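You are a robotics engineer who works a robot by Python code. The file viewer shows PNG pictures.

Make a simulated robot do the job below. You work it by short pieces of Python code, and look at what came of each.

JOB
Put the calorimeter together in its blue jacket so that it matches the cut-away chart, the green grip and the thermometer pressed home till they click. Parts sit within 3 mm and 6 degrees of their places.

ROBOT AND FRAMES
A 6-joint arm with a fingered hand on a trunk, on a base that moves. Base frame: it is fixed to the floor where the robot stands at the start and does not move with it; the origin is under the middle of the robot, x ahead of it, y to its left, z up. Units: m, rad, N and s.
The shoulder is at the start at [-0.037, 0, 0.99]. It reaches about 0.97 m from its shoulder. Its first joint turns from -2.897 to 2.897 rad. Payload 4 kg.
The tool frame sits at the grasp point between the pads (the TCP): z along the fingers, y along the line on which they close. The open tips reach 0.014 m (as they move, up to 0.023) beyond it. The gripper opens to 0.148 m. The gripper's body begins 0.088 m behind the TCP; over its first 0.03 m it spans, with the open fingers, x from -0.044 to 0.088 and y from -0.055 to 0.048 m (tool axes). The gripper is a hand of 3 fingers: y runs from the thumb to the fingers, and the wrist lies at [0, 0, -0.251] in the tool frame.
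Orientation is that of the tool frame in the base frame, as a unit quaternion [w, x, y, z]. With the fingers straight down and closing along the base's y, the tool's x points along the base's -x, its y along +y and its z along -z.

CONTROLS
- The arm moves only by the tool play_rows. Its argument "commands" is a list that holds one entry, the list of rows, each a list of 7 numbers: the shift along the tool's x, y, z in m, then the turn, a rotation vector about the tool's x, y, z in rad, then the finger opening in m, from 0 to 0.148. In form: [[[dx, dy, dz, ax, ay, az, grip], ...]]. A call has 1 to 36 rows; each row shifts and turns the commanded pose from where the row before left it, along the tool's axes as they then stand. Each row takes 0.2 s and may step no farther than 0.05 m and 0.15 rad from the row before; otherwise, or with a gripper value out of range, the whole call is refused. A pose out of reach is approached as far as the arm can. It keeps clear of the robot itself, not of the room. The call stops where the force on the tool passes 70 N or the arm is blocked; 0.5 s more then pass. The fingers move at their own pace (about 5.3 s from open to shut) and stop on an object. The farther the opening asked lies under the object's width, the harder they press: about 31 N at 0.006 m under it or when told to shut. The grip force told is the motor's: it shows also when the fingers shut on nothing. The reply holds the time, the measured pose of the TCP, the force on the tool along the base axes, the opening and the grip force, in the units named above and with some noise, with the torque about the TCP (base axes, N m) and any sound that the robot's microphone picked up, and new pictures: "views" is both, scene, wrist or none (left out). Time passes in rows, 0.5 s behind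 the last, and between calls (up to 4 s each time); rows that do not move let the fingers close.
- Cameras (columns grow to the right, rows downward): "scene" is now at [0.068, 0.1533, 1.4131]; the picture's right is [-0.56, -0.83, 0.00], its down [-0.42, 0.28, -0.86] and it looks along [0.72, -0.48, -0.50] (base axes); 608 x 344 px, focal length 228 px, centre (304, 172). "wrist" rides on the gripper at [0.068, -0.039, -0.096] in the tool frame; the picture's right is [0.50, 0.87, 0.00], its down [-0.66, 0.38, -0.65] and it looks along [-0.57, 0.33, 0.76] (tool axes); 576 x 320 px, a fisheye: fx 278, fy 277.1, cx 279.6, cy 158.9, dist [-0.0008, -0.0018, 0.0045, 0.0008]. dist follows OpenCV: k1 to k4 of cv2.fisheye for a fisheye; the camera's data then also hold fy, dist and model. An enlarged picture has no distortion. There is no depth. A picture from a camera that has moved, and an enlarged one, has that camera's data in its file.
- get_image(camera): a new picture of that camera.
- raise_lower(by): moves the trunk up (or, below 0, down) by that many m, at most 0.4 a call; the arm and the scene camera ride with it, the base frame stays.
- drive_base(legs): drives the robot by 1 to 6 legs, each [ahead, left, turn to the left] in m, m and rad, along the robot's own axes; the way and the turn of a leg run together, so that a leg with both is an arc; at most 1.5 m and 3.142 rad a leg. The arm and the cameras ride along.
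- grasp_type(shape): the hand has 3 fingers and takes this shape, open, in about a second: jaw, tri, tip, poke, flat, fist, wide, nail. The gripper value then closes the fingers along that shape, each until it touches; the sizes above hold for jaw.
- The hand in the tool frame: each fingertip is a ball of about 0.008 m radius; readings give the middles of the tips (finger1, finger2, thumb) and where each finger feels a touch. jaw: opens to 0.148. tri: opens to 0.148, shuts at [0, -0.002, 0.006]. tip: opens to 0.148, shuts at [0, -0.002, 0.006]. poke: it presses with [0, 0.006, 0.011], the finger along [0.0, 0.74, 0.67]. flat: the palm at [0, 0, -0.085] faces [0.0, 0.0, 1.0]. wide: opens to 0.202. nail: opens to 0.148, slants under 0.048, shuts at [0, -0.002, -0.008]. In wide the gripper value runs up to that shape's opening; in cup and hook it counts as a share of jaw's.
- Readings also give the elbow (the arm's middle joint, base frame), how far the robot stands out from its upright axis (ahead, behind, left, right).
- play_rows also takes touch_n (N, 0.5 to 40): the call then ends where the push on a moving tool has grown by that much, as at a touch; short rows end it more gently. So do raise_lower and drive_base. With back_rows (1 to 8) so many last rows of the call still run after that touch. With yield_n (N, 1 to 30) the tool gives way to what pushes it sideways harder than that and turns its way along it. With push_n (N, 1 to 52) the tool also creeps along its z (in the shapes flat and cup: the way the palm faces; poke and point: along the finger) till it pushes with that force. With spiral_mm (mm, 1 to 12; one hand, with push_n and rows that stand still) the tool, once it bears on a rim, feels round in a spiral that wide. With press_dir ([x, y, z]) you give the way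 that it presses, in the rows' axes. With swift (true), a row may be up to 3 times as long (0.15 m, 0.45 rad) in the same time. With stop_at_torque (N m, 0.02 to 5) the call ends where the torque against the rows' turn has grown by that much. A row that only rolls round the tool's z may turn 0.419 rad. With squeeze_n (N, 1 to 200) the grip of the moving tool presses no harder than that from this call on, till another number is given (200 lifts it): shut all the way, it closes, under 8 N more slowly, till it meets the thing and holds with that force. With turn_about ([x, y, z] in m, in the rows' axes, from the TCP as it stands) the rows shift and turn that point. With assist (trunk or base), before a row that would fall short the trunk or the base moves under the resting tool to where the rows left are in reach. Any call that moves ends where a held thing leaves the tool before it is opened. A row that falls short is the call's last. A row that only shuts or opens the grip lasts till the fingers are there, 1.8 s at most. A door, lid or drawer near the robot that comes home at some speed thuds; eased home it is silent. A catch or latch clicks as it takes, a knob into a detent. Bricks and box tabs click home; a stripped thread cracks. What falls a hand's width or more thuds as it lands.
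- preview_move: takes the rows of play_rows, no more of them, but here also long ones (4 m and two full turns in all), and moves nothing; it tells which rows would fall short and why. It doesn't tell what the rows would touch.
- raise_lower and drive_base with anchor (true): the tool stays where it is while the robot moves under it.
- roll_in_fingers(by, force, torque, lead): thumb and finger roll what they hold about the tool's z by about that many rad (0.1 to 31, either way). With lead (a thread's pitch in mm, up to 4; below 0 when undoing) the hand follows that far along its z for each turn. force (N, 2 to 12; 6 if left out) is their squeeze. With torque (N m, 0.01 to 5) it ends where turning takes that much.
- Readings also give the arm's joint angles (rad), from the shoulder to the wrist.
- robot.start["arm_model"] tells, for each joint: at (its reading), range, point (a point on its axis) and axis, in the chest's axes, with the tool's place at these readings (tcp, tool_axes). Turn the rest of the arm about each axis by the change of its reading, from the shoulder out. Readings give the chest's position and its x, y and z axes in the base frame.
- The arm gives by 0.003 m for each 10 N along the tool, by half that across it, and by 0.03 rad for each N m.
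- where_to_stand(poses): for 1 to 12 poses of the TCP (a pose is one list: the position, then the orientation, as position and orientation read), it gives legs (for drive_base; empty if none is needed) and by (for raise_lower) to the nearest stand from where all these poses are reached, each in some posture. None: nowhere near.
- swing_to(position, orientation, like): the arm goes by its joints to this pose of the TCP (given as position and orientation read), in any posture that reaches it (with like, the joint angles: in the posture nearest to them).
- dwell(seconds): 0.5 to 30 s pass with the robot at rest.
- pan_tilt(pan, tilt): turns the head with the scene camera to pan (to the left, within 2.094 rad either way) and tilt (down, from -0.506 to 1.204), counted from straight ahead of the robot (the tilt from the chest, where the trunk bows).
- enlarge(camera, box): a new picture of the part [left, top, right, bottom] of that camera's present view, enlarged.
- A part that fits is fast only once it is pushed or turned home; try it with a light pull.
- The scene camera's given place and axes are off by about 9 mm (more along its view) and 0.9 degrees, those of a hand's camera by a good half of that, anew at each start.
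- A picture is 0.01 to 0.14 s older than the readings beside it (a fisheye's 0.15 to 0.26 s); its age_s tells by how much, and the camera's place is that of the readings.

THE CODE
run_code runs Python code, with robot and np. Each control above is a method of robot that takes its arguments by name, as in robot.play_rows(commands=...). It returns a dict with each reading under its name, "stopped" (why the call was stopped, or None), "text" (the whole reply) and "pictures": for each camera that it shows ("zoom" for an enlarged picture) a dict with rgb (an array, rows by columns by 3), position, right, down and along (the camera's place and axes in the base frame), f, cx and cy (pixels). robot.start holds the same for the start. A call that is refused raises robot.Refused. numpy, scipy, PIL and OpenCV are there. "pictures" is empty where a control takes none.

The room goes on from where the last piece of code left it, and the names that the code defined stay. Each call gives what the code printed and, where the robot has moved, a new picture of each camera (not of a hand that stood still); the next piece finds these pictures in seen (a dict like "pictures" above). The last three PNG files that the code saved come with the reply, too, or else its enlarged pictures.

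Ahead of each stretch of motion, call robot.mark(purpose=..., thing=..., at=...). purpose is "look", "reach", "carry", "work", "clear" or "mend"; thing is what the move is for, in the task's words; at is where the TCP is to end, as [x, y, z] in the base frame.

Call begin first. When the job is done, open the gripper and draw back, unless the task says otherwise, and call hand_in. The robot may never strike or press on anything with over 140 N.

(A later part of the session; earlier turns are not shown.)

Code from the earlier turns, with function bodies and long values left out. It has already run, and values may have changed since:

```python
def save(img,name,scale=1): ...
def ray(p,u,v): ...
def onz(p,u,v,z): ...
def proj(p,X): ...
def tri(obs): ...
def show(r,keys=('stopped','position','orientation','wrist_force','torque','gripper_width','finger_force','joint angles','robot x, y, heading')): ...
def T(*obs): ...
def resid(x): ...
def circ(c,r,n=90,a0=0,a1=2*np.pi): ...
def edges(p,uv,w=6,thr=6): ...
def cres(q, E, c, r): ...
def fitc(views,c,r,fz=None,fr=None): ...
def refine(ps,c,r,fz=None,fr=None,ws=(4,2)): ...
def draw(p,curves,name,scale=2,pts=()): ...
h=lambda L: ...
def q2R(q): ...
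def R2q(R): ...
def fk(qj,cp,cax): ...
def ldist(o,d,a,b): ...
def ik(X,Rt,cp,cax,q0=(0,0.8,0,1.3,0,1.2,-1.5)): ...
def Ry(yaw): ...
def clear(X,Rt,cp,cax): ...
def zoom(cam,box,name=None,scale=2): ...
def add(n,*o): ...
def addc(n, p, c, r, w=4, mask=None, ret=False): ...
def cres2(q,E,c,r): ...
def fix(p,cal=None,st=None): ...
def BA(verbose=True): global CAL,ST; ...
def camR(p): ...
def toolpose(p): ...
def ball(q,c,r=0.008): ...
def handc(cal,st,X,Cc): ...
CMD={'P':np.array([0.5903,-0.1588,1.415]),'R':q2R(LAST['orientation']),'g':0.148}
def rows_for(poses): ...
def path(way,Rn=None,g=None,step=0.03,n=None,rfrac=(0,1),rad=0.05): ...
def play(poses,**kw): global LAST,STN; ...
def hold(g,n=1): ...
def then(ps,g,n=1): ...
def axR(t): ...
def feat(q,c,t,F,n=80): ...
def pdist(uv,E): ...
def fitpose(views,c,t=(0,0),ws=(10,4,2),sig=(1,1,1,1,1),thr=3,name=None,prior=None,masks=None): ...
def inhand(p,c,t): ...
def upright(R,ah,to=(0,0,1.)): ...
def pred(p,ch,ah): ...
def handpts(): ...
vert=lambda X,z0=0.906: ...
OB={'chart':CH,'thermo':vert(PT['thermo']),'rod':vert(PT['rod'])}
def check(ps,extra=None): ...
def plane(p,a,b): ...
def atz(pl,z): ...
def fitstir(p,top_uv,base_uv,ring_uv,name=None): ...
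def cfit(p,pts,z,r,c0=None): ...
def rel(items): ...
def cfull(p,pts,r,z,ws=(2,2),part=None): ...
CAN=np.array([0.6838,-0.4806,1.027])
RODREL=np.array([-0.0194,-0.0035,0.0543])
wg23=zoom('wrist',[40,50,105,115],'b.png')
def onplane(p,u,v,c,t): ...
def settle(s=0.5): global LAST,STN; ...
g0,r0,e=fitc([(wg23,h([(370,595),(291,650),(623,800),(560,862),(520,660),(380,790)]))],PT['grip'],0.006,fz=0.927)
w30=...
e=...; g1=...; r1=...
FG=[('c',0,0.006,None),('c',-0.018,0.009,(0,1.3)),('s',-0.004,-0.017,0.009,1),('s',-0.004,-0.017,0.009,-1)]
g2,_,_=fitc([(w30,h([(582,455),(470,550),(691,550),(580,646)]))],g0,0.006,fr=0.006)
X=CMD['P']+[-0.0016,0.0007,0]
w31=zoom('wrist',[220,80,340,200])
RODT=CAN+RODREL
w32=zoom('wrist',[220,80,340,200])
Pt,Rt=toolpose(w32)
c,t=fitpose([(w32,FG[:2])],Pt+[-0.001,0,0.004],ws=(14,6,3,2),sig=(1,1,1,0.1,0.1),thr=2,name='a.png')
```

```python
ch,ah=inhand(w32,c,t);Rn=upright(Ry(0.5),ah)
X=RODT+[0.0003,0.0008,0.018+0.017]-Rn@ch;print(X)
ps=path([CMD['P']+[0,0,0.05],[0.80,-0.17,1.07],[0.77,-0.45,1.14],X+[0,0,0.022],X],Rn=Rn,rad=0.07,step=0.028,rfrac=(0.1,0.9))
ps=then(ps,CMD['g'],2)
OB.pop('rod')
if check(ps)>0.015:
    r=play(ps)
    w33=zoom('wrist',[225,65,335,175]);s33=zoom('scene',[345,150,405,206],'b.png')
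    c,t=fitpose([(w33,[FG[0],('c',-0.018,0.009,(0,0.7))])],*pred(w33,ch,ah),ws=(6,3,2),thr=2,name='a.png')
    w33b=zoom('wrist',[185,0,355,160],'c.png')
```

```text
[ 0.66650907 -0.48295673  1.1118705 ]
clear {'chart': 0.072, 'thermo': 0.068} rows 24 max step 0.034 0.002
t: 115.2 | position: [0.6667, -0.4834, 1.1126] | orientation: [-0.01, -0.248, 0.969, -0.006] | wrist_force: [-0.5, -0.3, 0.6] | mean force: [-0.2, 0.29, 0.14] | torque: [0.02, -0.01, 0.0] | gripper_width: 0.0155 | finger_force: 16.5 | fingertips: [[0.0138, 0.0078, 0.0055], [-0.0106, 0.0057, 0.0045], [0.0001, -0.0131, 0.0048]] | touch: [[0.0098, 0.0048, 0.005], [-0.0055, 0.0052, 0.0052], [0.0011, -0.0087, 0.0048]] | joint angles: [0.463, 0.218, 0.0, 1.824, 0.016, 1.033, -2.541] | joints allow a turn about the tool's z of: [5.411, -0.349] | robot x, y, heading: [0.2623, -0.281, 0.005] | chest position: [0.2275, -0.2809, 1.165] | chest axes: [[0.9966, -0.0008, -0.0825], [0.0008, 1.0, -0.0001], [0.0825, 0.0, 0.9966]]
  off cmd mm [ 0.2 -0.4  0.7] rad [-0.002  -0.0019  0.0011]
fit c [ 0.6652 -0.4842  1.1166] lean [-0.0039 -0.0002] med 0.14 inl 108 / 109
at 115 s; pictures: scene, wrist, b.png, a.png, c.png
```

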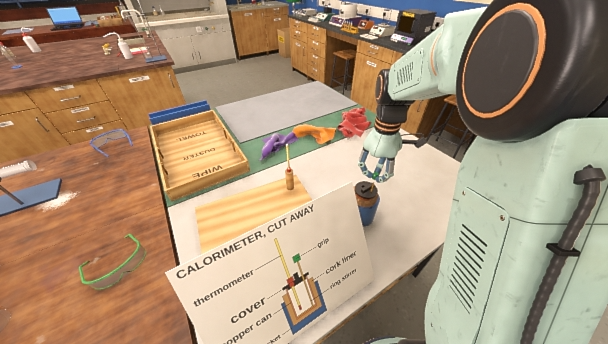

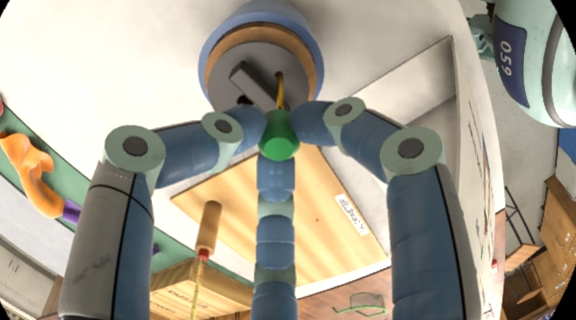

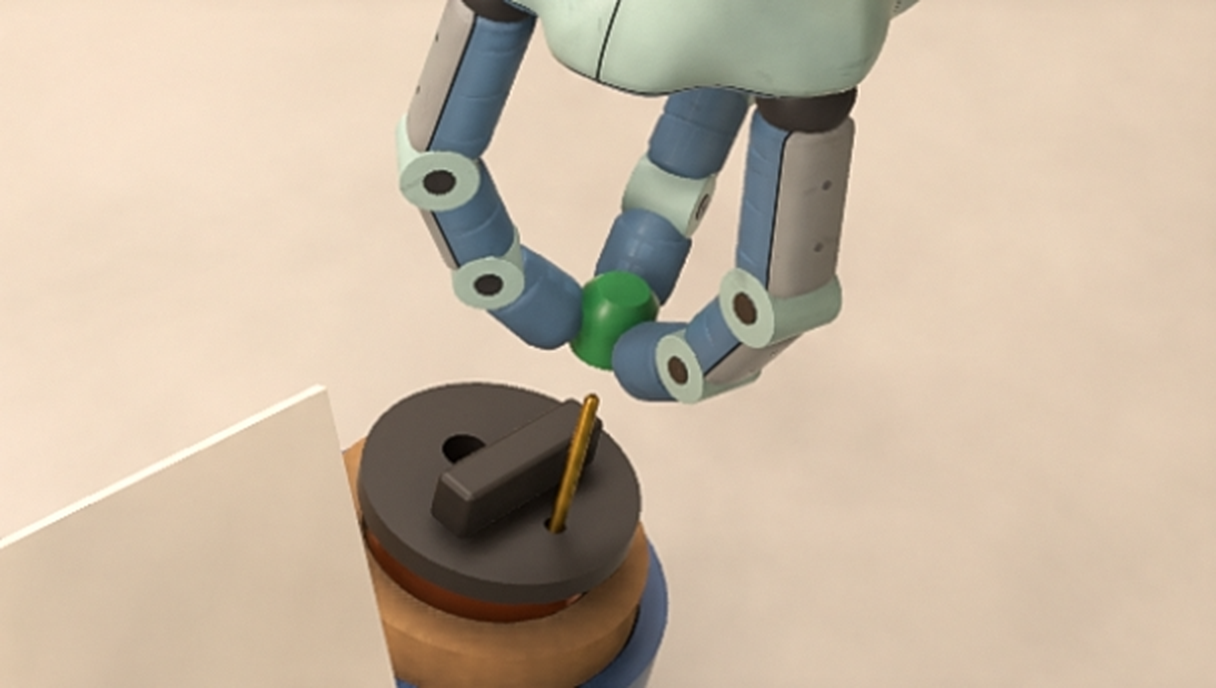

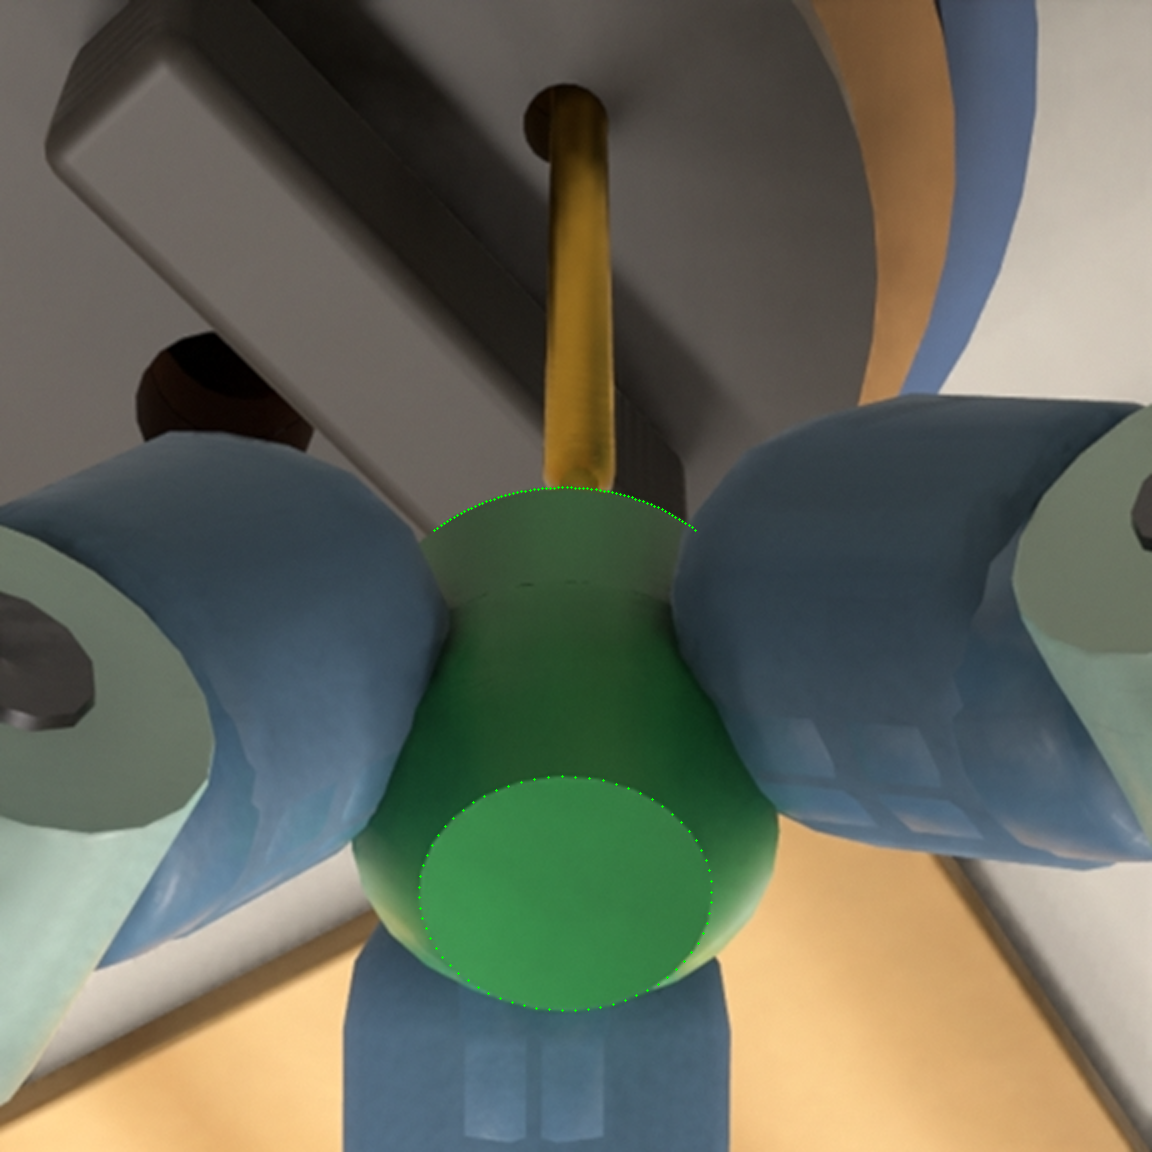

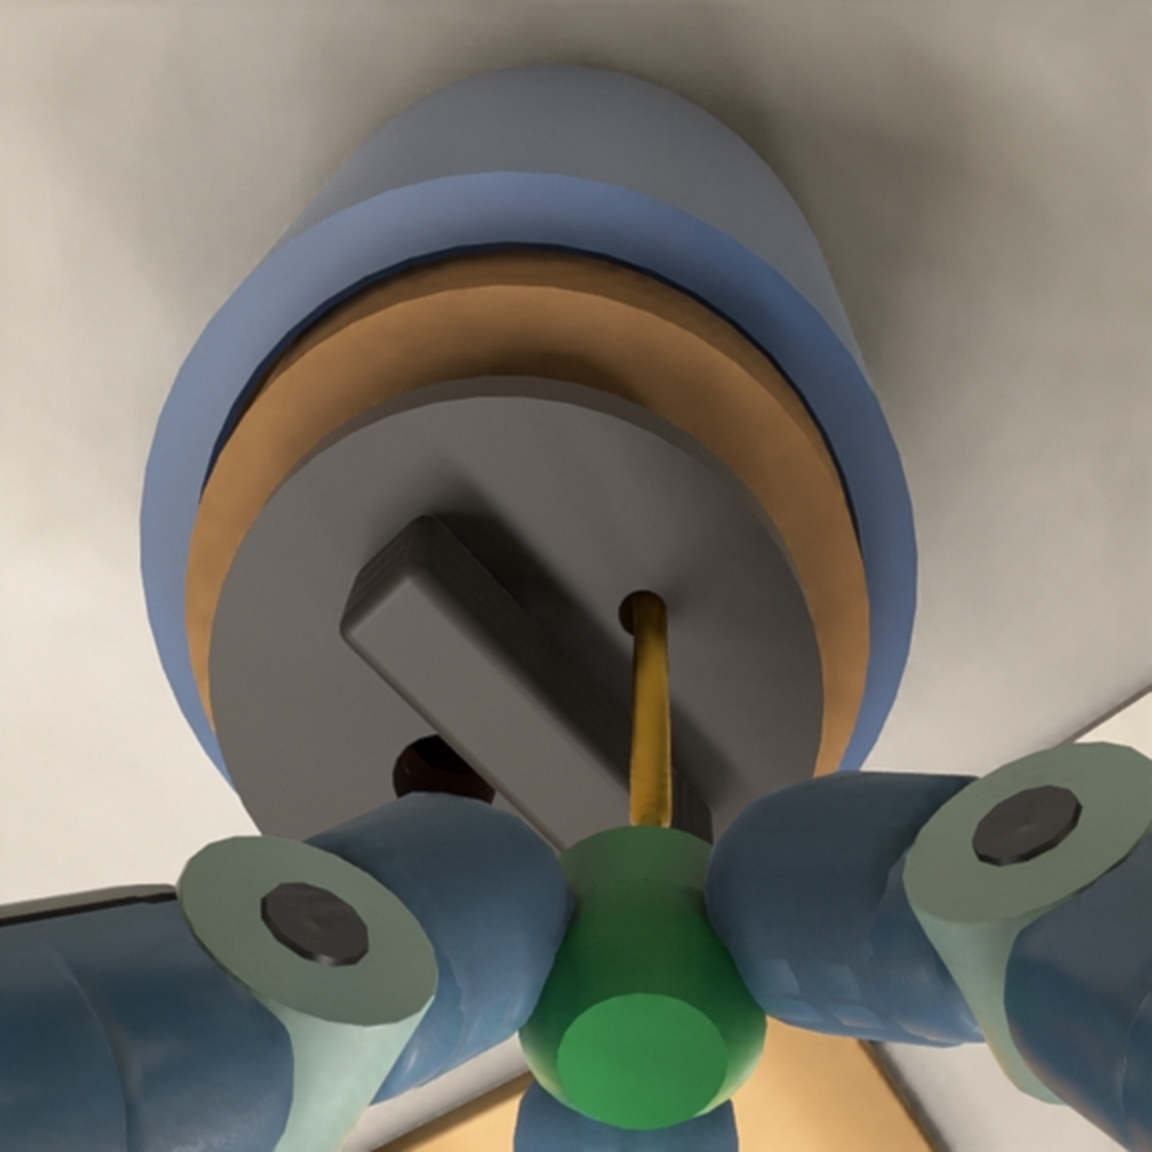

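```python
def crop(p,box,name,k=6):
    a=p['rgb'][box[1]//2:box[3]//2,box[0]//2:box[2]//2];save(a,name,k)
crop(s33,(540,250,700,430),'a.png',10)
crop(w33,(500,420,660,540),'b.png',10)
gs=onz(fix(s33),626/2,291.5/2,c[2])
rw=onz(fix(w33),580/2,484/2,1.081);rs=onz(fix(s33),592.5/2,398/2,1.081)
d=rel([(w33,rw,c),(s33,rs,gs)]);print(c,gs,rw,rs)
```

```text
rel mm [ -0.1   0.7 -35. ] miss [0.0004 0.0004]
[ 0.66522604 -0.48417072  1.11662707] [ 0.66253501 -0.48415884  1.11662707] [ 0.66493557 -0.48339565  1.081     ] [ 0.6633341  -0.48394976  1.081     ]
at 115 s; pictures: a.png, b.png
```

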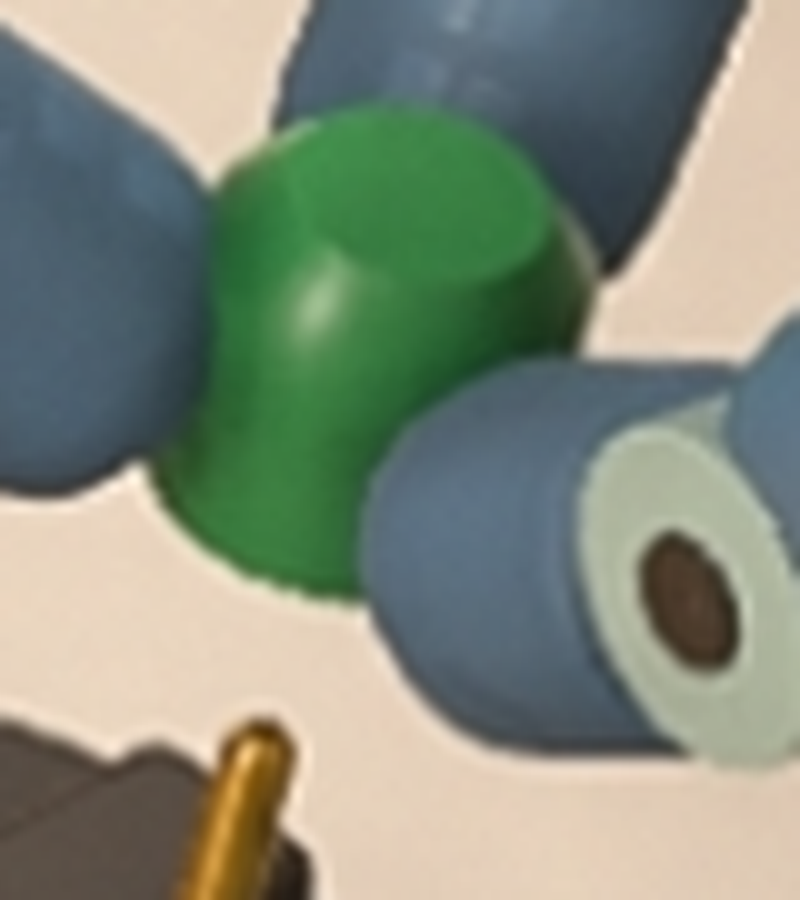

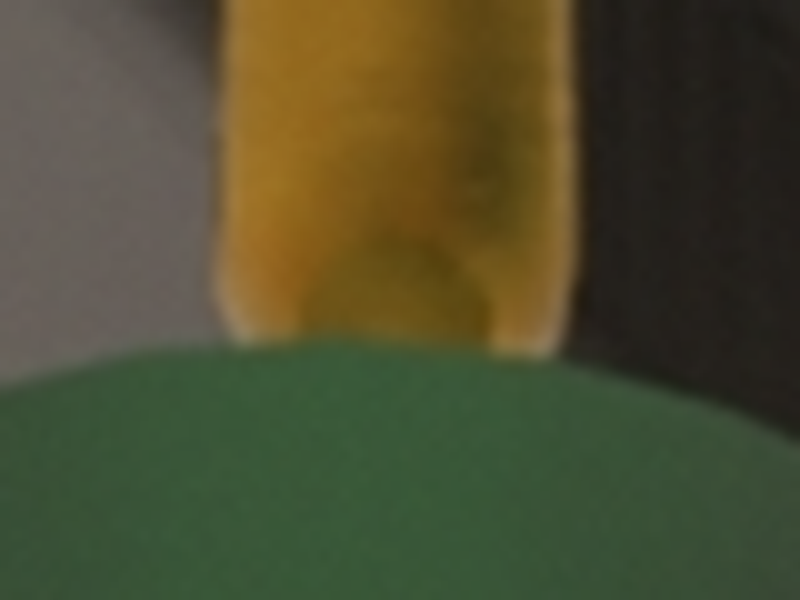

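```python
gs=onz(fix(s33),624.4/2,288.6/2,c[2]);rw=onz(fix(w33),579.2/2,485/2,1.081);rs=onz(fix(s33),592.6/2,396.6/2,1.081)
d=rel([(w33,rw,c),(s33,rs,gs)]);Z0=toolpose(w33)[0][2];GAP=-d[2]-0.018;print(Z0,GAP)
ch,ah=inhand(w33,c,t)
X=CMD['P']+[d[0],d[1],0]
robot.mark(purpose='work',thing='green grip',at=[float(X[0]),float(X[1]),1.089])
ps=[(np.array([X[0],X[1],z]),CMD['R'],CMD['g']) for z in (1.108,1.104,1.1005,1.098,1.096,1.0945,1.093,1.0915,1.090,1.0885,1.087,1.0855)]
r=play(ps,touch_n=4)
w34=zoom('wrist',[225,65,335,175]);s34=zoom('scene',[345,150,405,206],'b.png')
c,t=fitpose([(w34,[FG[0],('c',-0.018,0.009,(0,0.7))])],*pred(w34,ch,ah),ws=(10,3,2),thr=2,name='a.png')
print('depth',(1.1166-GAP-c[2])*1000,toolpose(w34)[0])
```

```text
rel mm [ -0.3   0.6 -35.1] miss [0.0001 0.0001]
1.112237877319336 0.017083150526127657
t: 117.9 | position: [0.6673, -0.4823, 1.0865] | orientation: [-0.01, -0.248, 0.969, -0.006] | wrist_force: [-1.1, 0.0, 4.3] | torque: [0.01, 0.04, -0.01] | gripper_width: 0.0156 | finger_force: 15.7 | fingertips: [[0.0142, 0.0083, 0.0048], [-0.0106, 0.0057, 0.0045], [0.0001, -0.0131, 0.0048]] | touch: [[0.0104, 0.0052, 0.0045], [-0.0063, 0.0037, 0.0052], [0.0015, -0.0079, 0.0051]] | joint angles: [0.459, 0.248, 0.0, 1.862, 0.016, 0.965, -2.539] | joints allow a turn about the tool's z of: [5.411, -0.349] | robot x, y, heading: [0.2623, -0.281, 0.005] | chest position: [0.2275, -0.2809, 1.165] | chest axes: [[0.9966, -0.0009, -0.0824], [0.0009, 1.0, 0.0], [0.0824, 0.0, 0.9966]] | heard: snap
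  off cmd mm [1.1 0.1 1. ] rad [-0.002  -0.0019  0.0011]
fit c [ 0.6637 -0.4836  1.0919] lean [0.0011 0.0028] med 0.17 inl 109 / 109
depth 7.624482264248611 [ 0.66545221 -0.48321269  1.08730269]
at 118 s; pictures: scene, wrist, b.png, a.png
```

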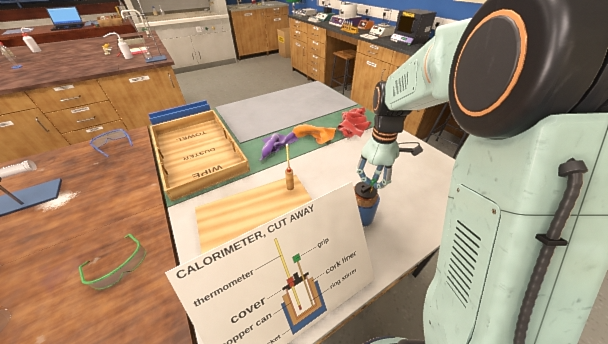

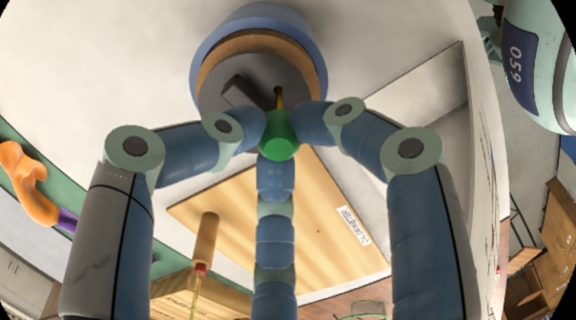

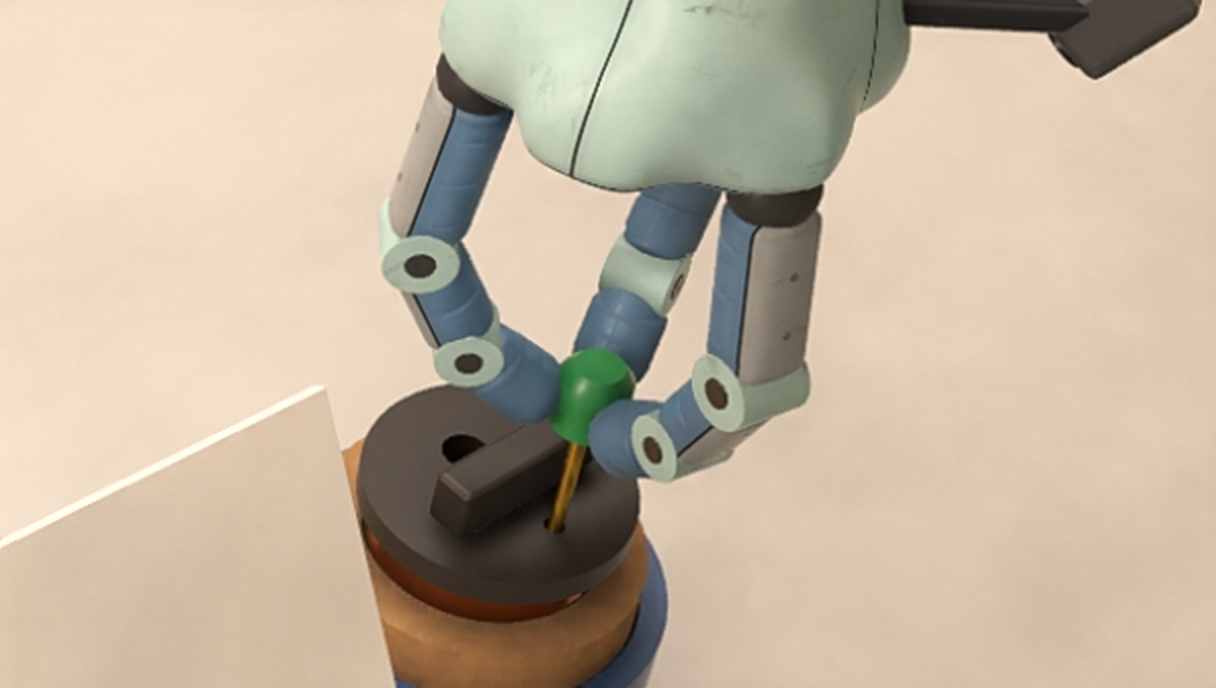

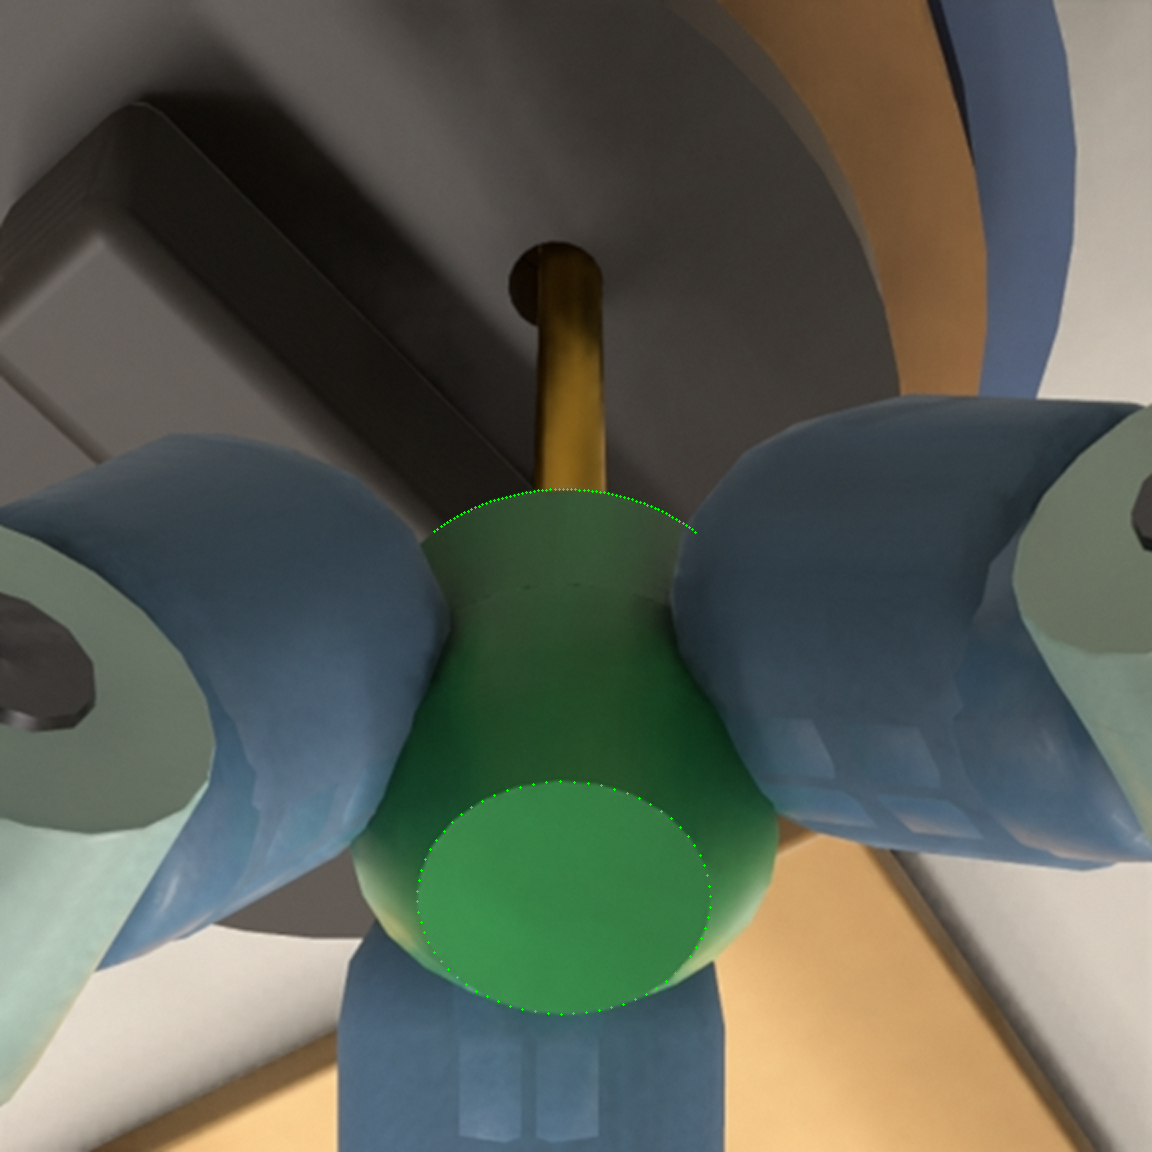

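```python
X=CMD['P'].copy()
robot.mark(purpose='work',thing='green grip',at=[float(X[0]),float(X[1]),1.107])
r=play([(np.array([X[0],X[1],z]),CMD['R'],CMD['g']) for z in (1.089,1.094,1.099,1.104,1.107)],touch_n=9)
s35=zoom('scene',[345,150,405,206],'b.png');w35=zoom('wrist',[225,65,335,175],'a.png')
```

```text
t: 119.2 | position: [0.6664, -0.4813, 1.1073] | orientation: [-0.01, -0.248, 0.969, -0.006] | wrist_force: [-1.2, 0.4, -0.5] | torque: [-0.02, 0.01, 0.01] | gripper_width: 0.0155 | finger_force: 16.4 | fingertips: [[0.0137, 0.0083, 0.0061], [-0.0106, 0.0057, 0.0045], [0.0001, -0.0131, 0.0048]] | touch: [[0.0098, 0.0049, 0.0045], [-0.0061, 0.0035, 0.0055], [0.0013, -0.0078, 0.0051]] | joint angles: [0.461, 0.22, 0.0, 1.836, 0.016, 1.019, -2.539] | joints allow a turn about the tool's z of: [5.411, -0.349] | robot x, y, heading: [0.2623, -0.281, 0.005] | chest position: [0.2277, -0.2809, 1.165] | chest axes: [[0.9966, -0.0008, -0.0826], [0.0008, 1.0, 0.0], [0.0826, -0.0001, 0.9966]]
  off cmd mm [0.2 1.1 0.3] rad [-0.002  -0.0019  0.0011]
at 119 s; pictures: scene, wrist, b.png, a.png
```

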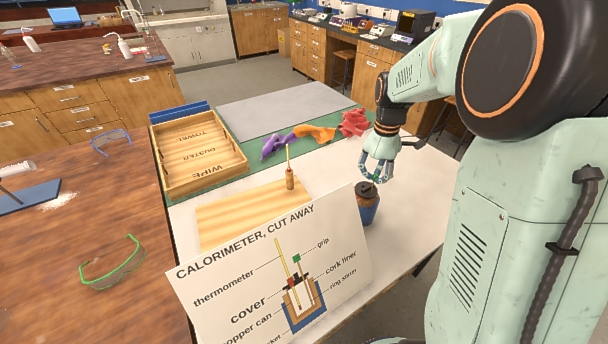

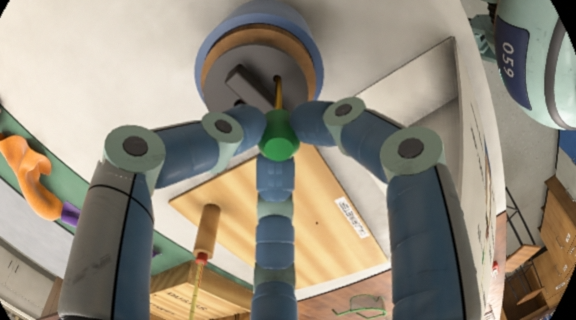

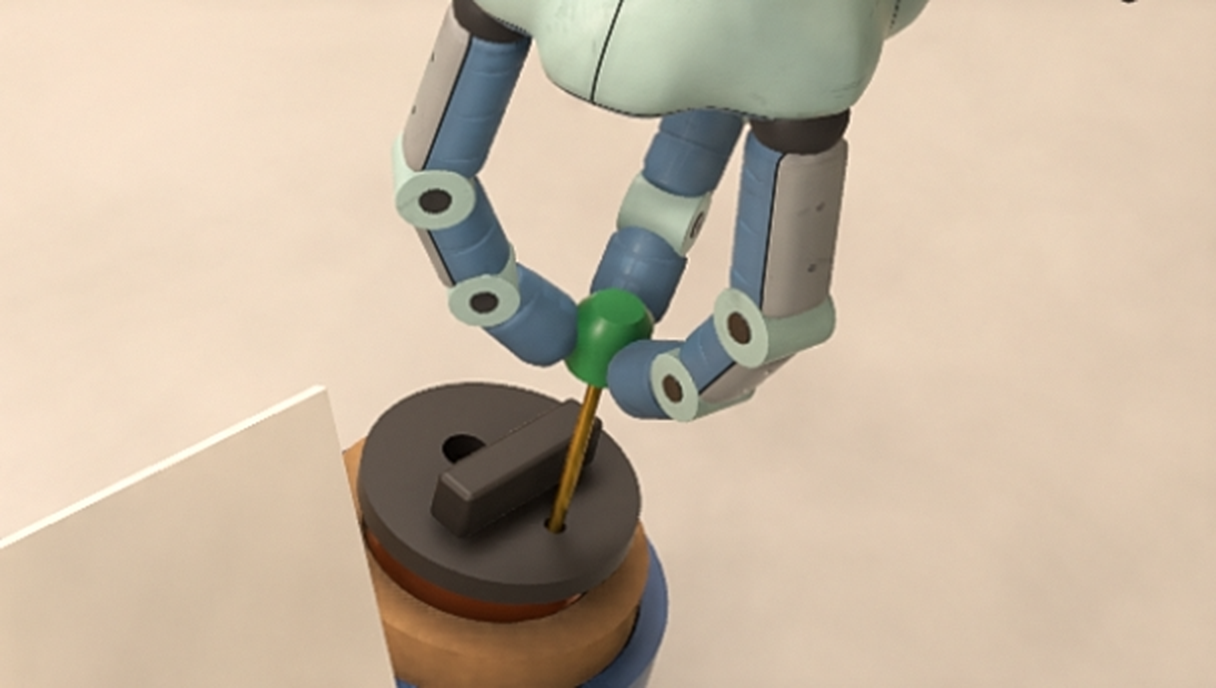

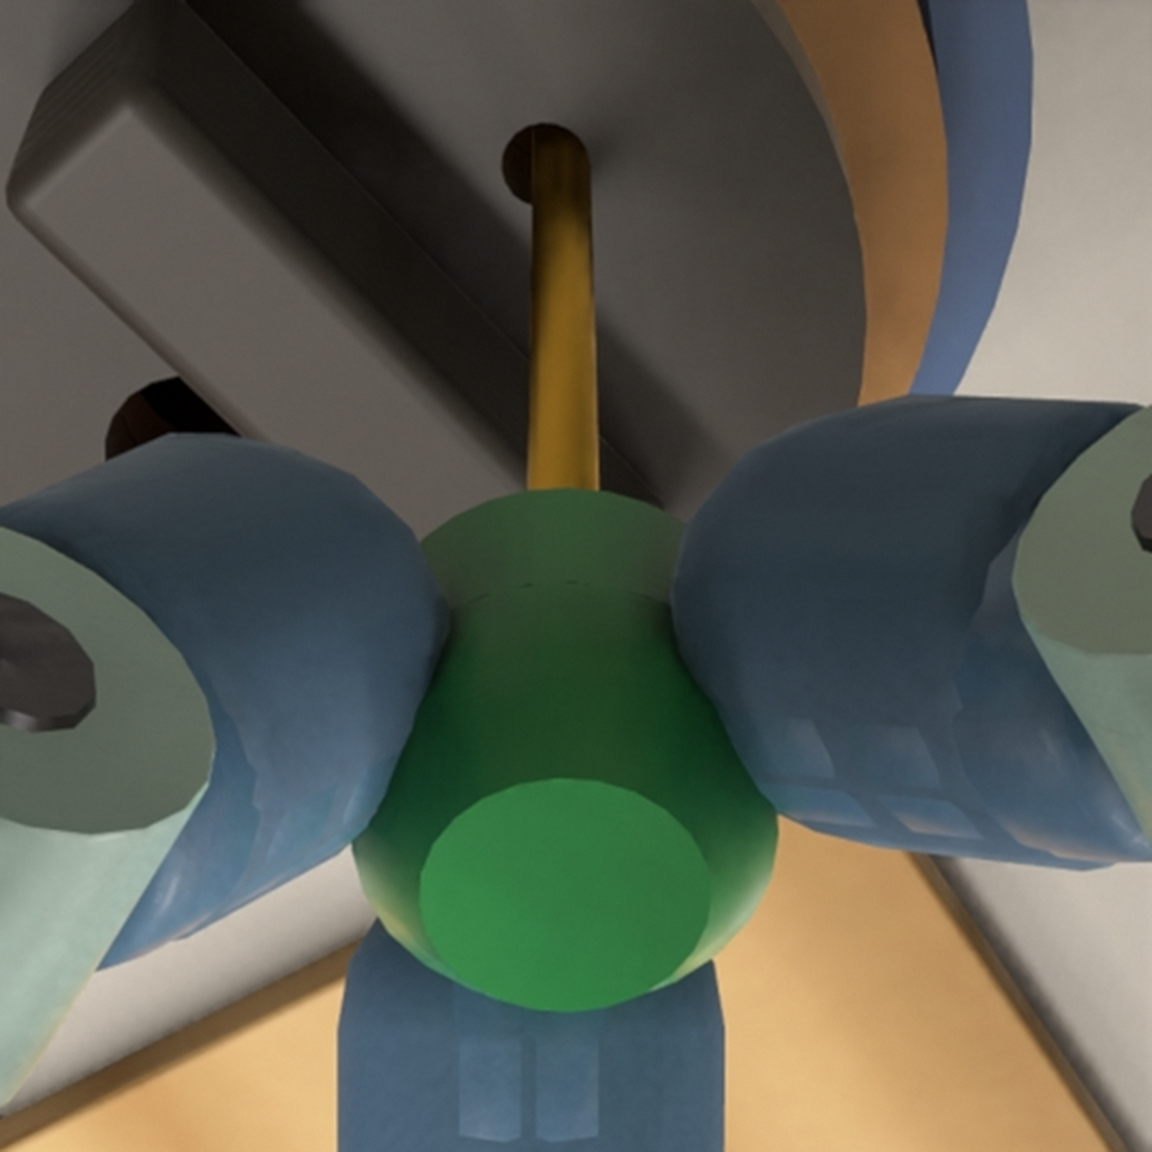

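```python
X=CMD['P']+[0.0004,-0.0005,0]
robot.mark(purpose='work',thing='green grip',at=[float(X[0]),float(X[1]),1.0865])
r=play([(np.array([X[0],X[1],z]),CMD['R'],CMD['g']) for z in (1.103,1.098,1.093,1.089,1.087,1.0862)])
robot.mark(purpose='clear',thing='green grip',at=[float(X[0]),float(X[1]),1.125])
r=play(hold(0.034)+path([[X[0],X[1],1.125]],g=0.034,step=0.014))
w36=zoom('wrist',[185,0,355,160],'b.png');s36=zoom('scene',[338,160,398,216],'c.png')
OB['rod']=vert(RODT+[0,0,0.011],1.0)
TH=np.array([0.9012,-0.3062,1.117]);X=TH+[0,0.0005,0.028]
robot.mark(purpose='reach',thing='thermometer',at=[float(X[0]),float(X[1]),1.077])
ps=then(path([[0.76,-0.465,1.16],X+[-0.012,-0.01,0.03],X],Rn=Ry(0.5),g=0.026,step=0.026,rad=0.06),0.026,2)
if check(ps)>0.015:
    r=play(ps)
    w37=zoom('wrist',[225,25,335,150],'a.png');s37=zoom('scene',[258,125,318,195])
```

```text
t: 120.7 | position: [0.6681, -0.4819, 1.0874] | orientation: [-0.01, -0.248, 0.969, -0.006] | wrist_force: [-0.7, -0.1, 2.9] | torque: [0.02, 0.01, -0.03] | gripper_width: 0.015 | finger_force: 15.7 | fingertips: [[0.0144, 0.0074, 0.0063], [-0.0106, 0.0057, 0.0045], [0.0001, -0.0131, 0.0048]] | touch: [[0.0097, 0.0038, 0.0051], [-0.0064, 0.0041, 0.0047], [0.0009, -0.0082, 0.0056]] | joint angles: [0.459, 0.248, 0.0, 1.861, 0.017, 0.967, -2.539] | joints allow a turn about the tool's z of: [5.411, -0.349] | robot x, y, heading: [0.2623, -0.281, 0.005] | chest position: [0.2276, -0.2809, 1.165] | chest axes: [[0.9966, -0.0008, -0.0825], [0.0008, 1.0, 0.0], [0.0825, 0.0, 0.9966]]
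  off cmd mm [1.5 1.  1.2] rad [-0.002  -0.0019  0.0011]
t: 122.6 | position: [0.6654, -0.4833, 1.1258] | orientation: [-0.01, -0.248, 0.969, -0.006] | wrist_force: [0.0, 0.2, 0.2] | torque: [0.0, -0.02, -0.02] | gripper_width: 0.0347 | finger_force: 0.1 | fingertips: [[0.0224, 0.0127, 0.0063], [-0.022, 0.0115, 0.0062], [-0.0001, -0.0247, 0.0059]] | joint angles: [0.464, 0.201, 0.0, 1.806, 0.016, 1.066, -2.541] | joints allow a turn about the tool's z of: [5.411, -0.349] | robot x, y, heading: [0.2623, -0.281, 0.005] | chest position: [0.2276, -0.281, 1.165] | chest axes: [[0.9966, -0.0008, -0.0826], [0.0008, 1.0, 0.0], [0.0826, -0.0001, 0.9966]]
  off cmd mm [-1.2 -0.4  0.8] rad [-0.002  -0.0019  0.0011]
clear {'chart': 0.086, 'thermo': 0.044, 'rod': 0.037} rows 15 max step 0.032 0.002
t: 125.7 | position: [0.9012, -0.3058, 1.1441] | orientation: [-0.001, -0.247, 0.969, -0.002] | wrist_force: [0.4, 0.1, -0.3] | mean force: [-0.05, 0.05, -0.25] | torque: [0.01, -0.01, 0.0] | gripper_width: 0.0267 | finger_force: 0.0 | fingertips: [[0.0179, 0.01, 0.0056], [-0.0186, 0.0111, 0.0059], [-0.0006, -0.021, 0.0054]] | joint angles: [0.037, 0.728, 0.0, 0.86, 0.0, 1.473, -2.108] | joints allow a turn about the tool's z of: [5.061, -0.873] | robot x, y, heading: [0.2623, -0.281, 0.005] | chest position: [0.2276, -0.2809, 1.165] | chest axes: [[0.9966, -0.0008, -0.0826], [0.0008, 1.0, 0.0], [0.0826, -0.0001, 0.9966]]
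  off cmd mm [ 0.  -0.1 -0.9] rad [-0.0044  0.0009 -0.0008]
at 126 s; pictures: scene, wrist, b.png, c.png, a.png
```

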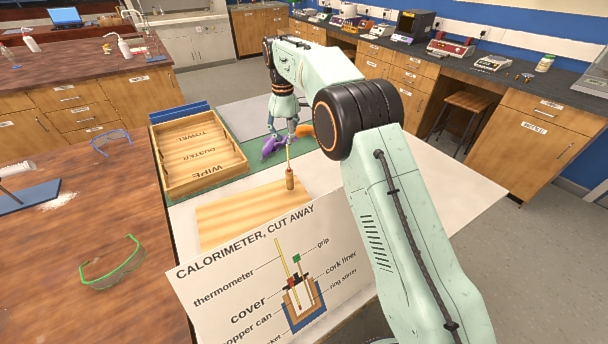

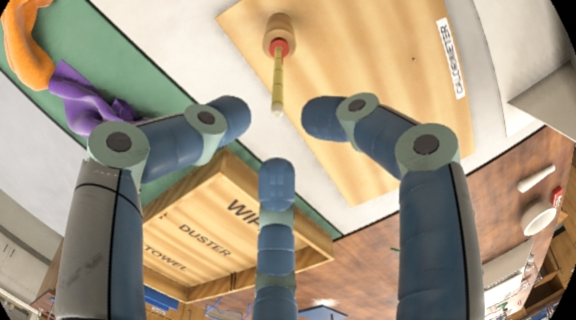

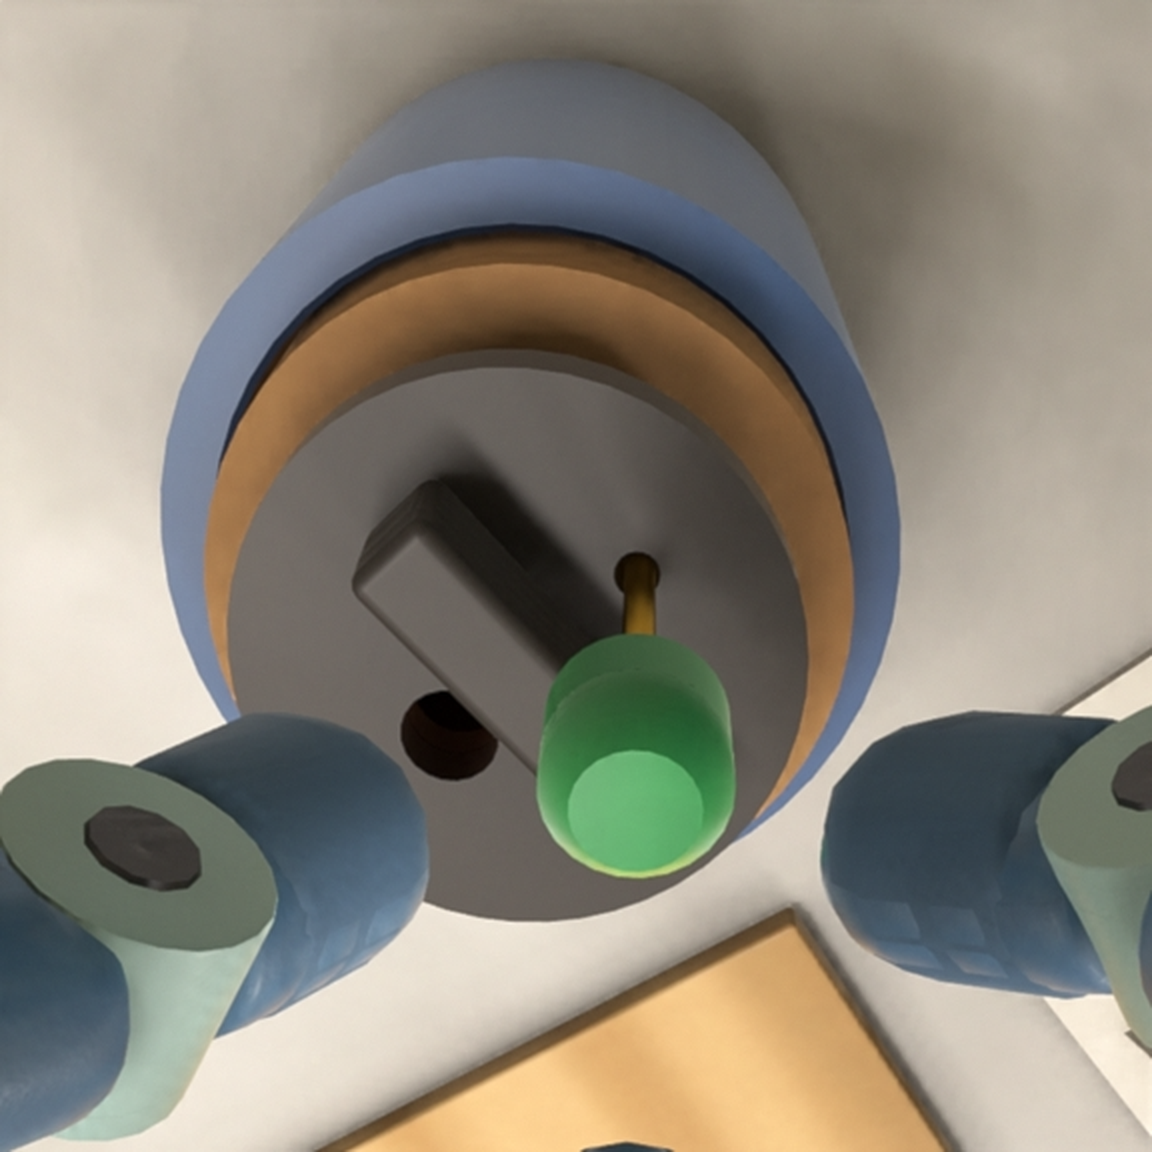

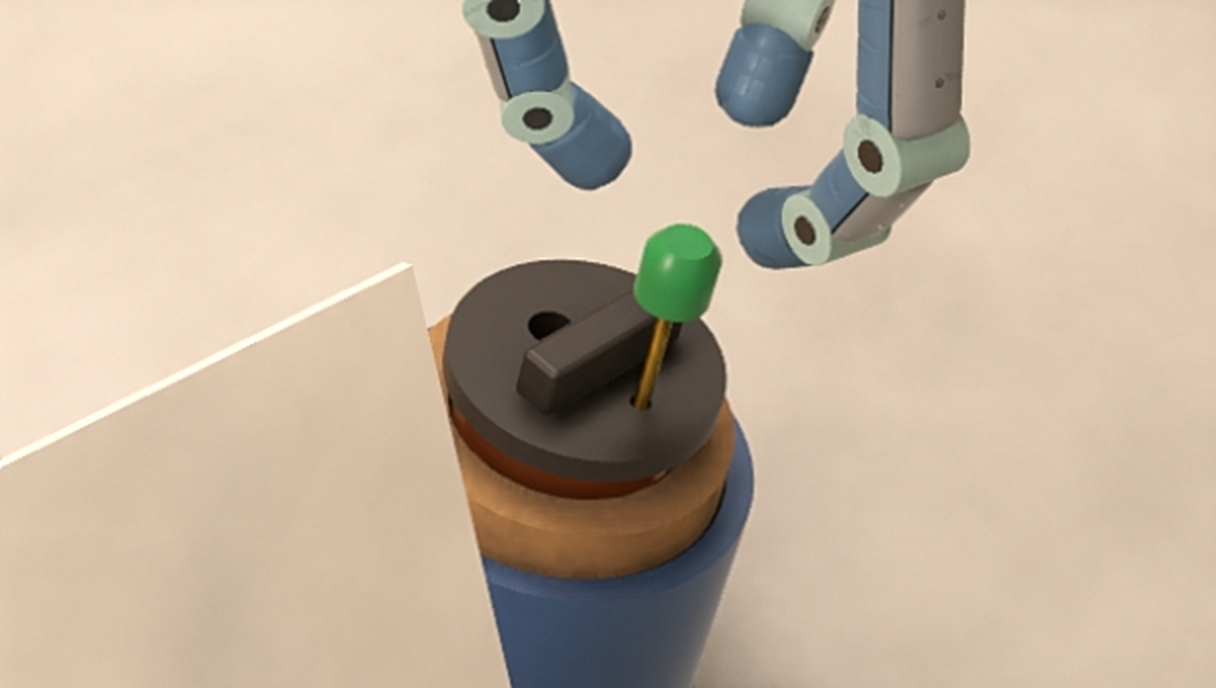

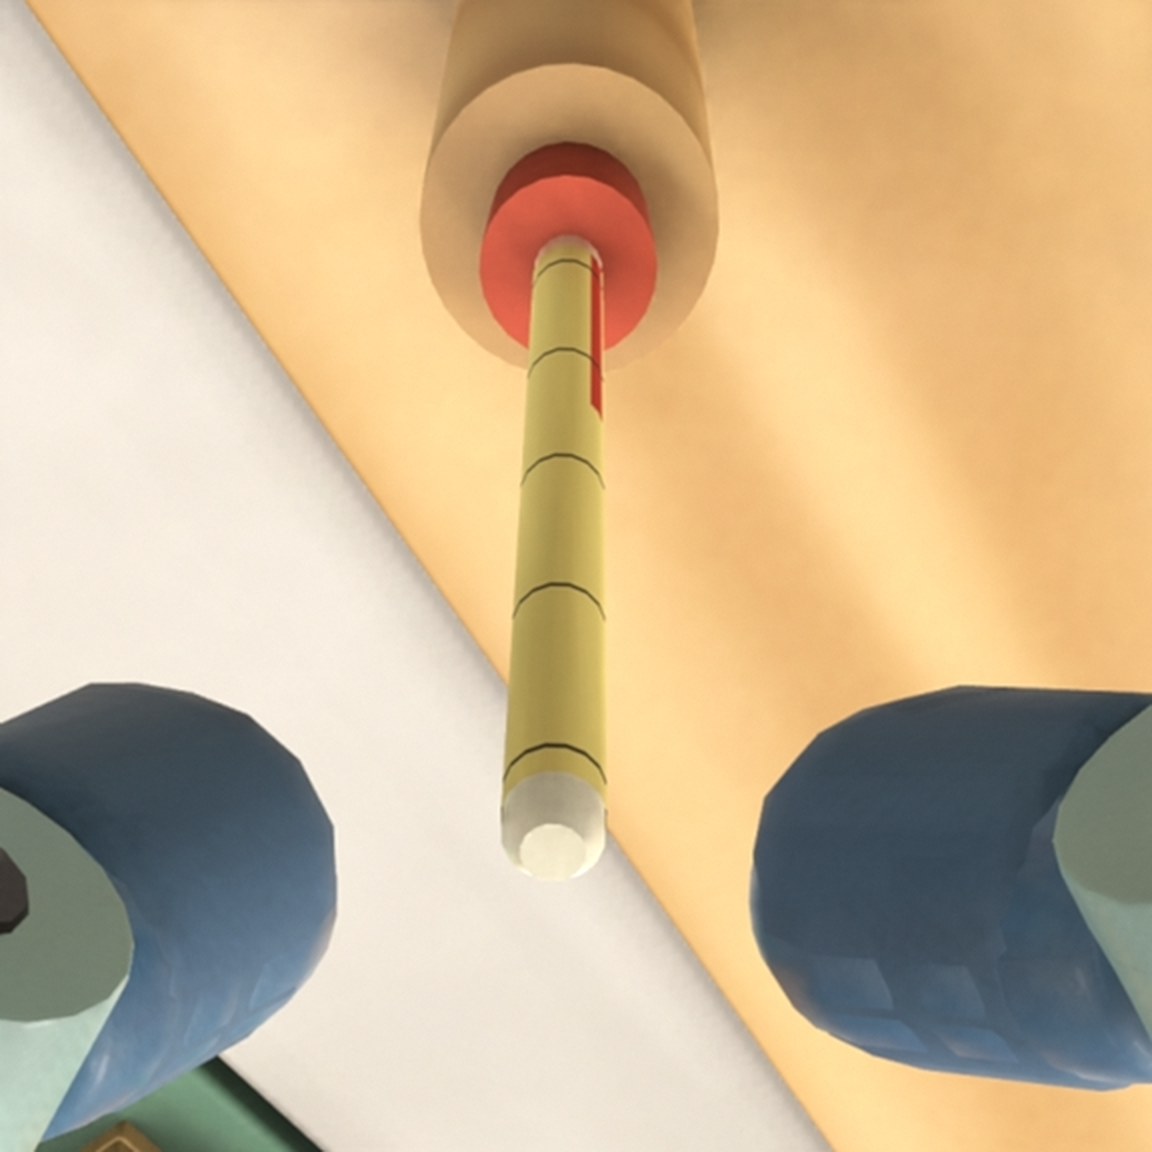

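```python
q=fix(w37);Pt,Rt=toolpose(w37);print('tool',Pt)
for z in (1.115,1.116,1.117): print(onz(q,553/2,852/2,z))
cc,rc,_=fitc([(w37,h([(568,175),(480,262),(657,265),(525,343),(610,344)]))],[0.901,-0.306,1.0075],0.008,fz=1.0075);print('collar',cc,rc)
ho,rh,_=fitc([(w37,h([(570,63),(419,215),(718,215),(520,364),(615,366)]))],[0.901,-0.306,0.9945],0.014,fz=0.9945);print('holder',ho,rh)
print('stem',fitc([(w37,h([(554,771),(501,815),(607,815)]))],[0.901,-0.306,1.112],0.003,fz=1.112))
draw(s37,[vert(TH)[::2]],'a.png',pts=[TH])
cv=cfull(w36,[(505,366),(228,630),(808,660),(530,921)],0.0351,1.0346)
gt=cfull(w36,[(635,750),(568,812),(703,812),(636,872)],0.006,1.092);print('grip top over cover',gt-cv)
h2=cfit(w36,[(440,691),(401,735),(455,780),(497,740)],cv[2],0.0061,cv+[0.012,0.002,0]);H2REL=h2-cv;print(H2REL)
```

```text
tool [ 0.90014638 -0.30617987  1.14458516]
[ 0.90100985 -0.30422375  1.115     ]
[ 0.90068438 -0.30473194  1.116     ]
[ 0.90035891 -0.30524014  1.117     ]
collar [ 0.90050608 -0.30452691  1.0075    ] 0.008498353661282097
holder [ 0.90054312 -0.30457951  0.9945    ] 0.015058445120529198
stem (array([ 0.90066344, -0.30473129,  1.112     ]), np.float64(0.0033060738413727463), np.float64(7.981688140439817e-06))
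fit c [ 0.6837 -0.4811  1.0352] lean [ 0. -0.] med 0.02 inl 48 / 49
fit c [ 0.6646 -0.4846  1.0932] lean [-0. -0.] med 0.03 inl 48 / 49
grip top over cover [-0.01906807 -0.00351383  0.05801782]
[ 0.6956 -0.4791  1.0352] 12.0 0.08
[0.01191468 0.0020031  0.        ]
at 126 s; pictures: a.png
```

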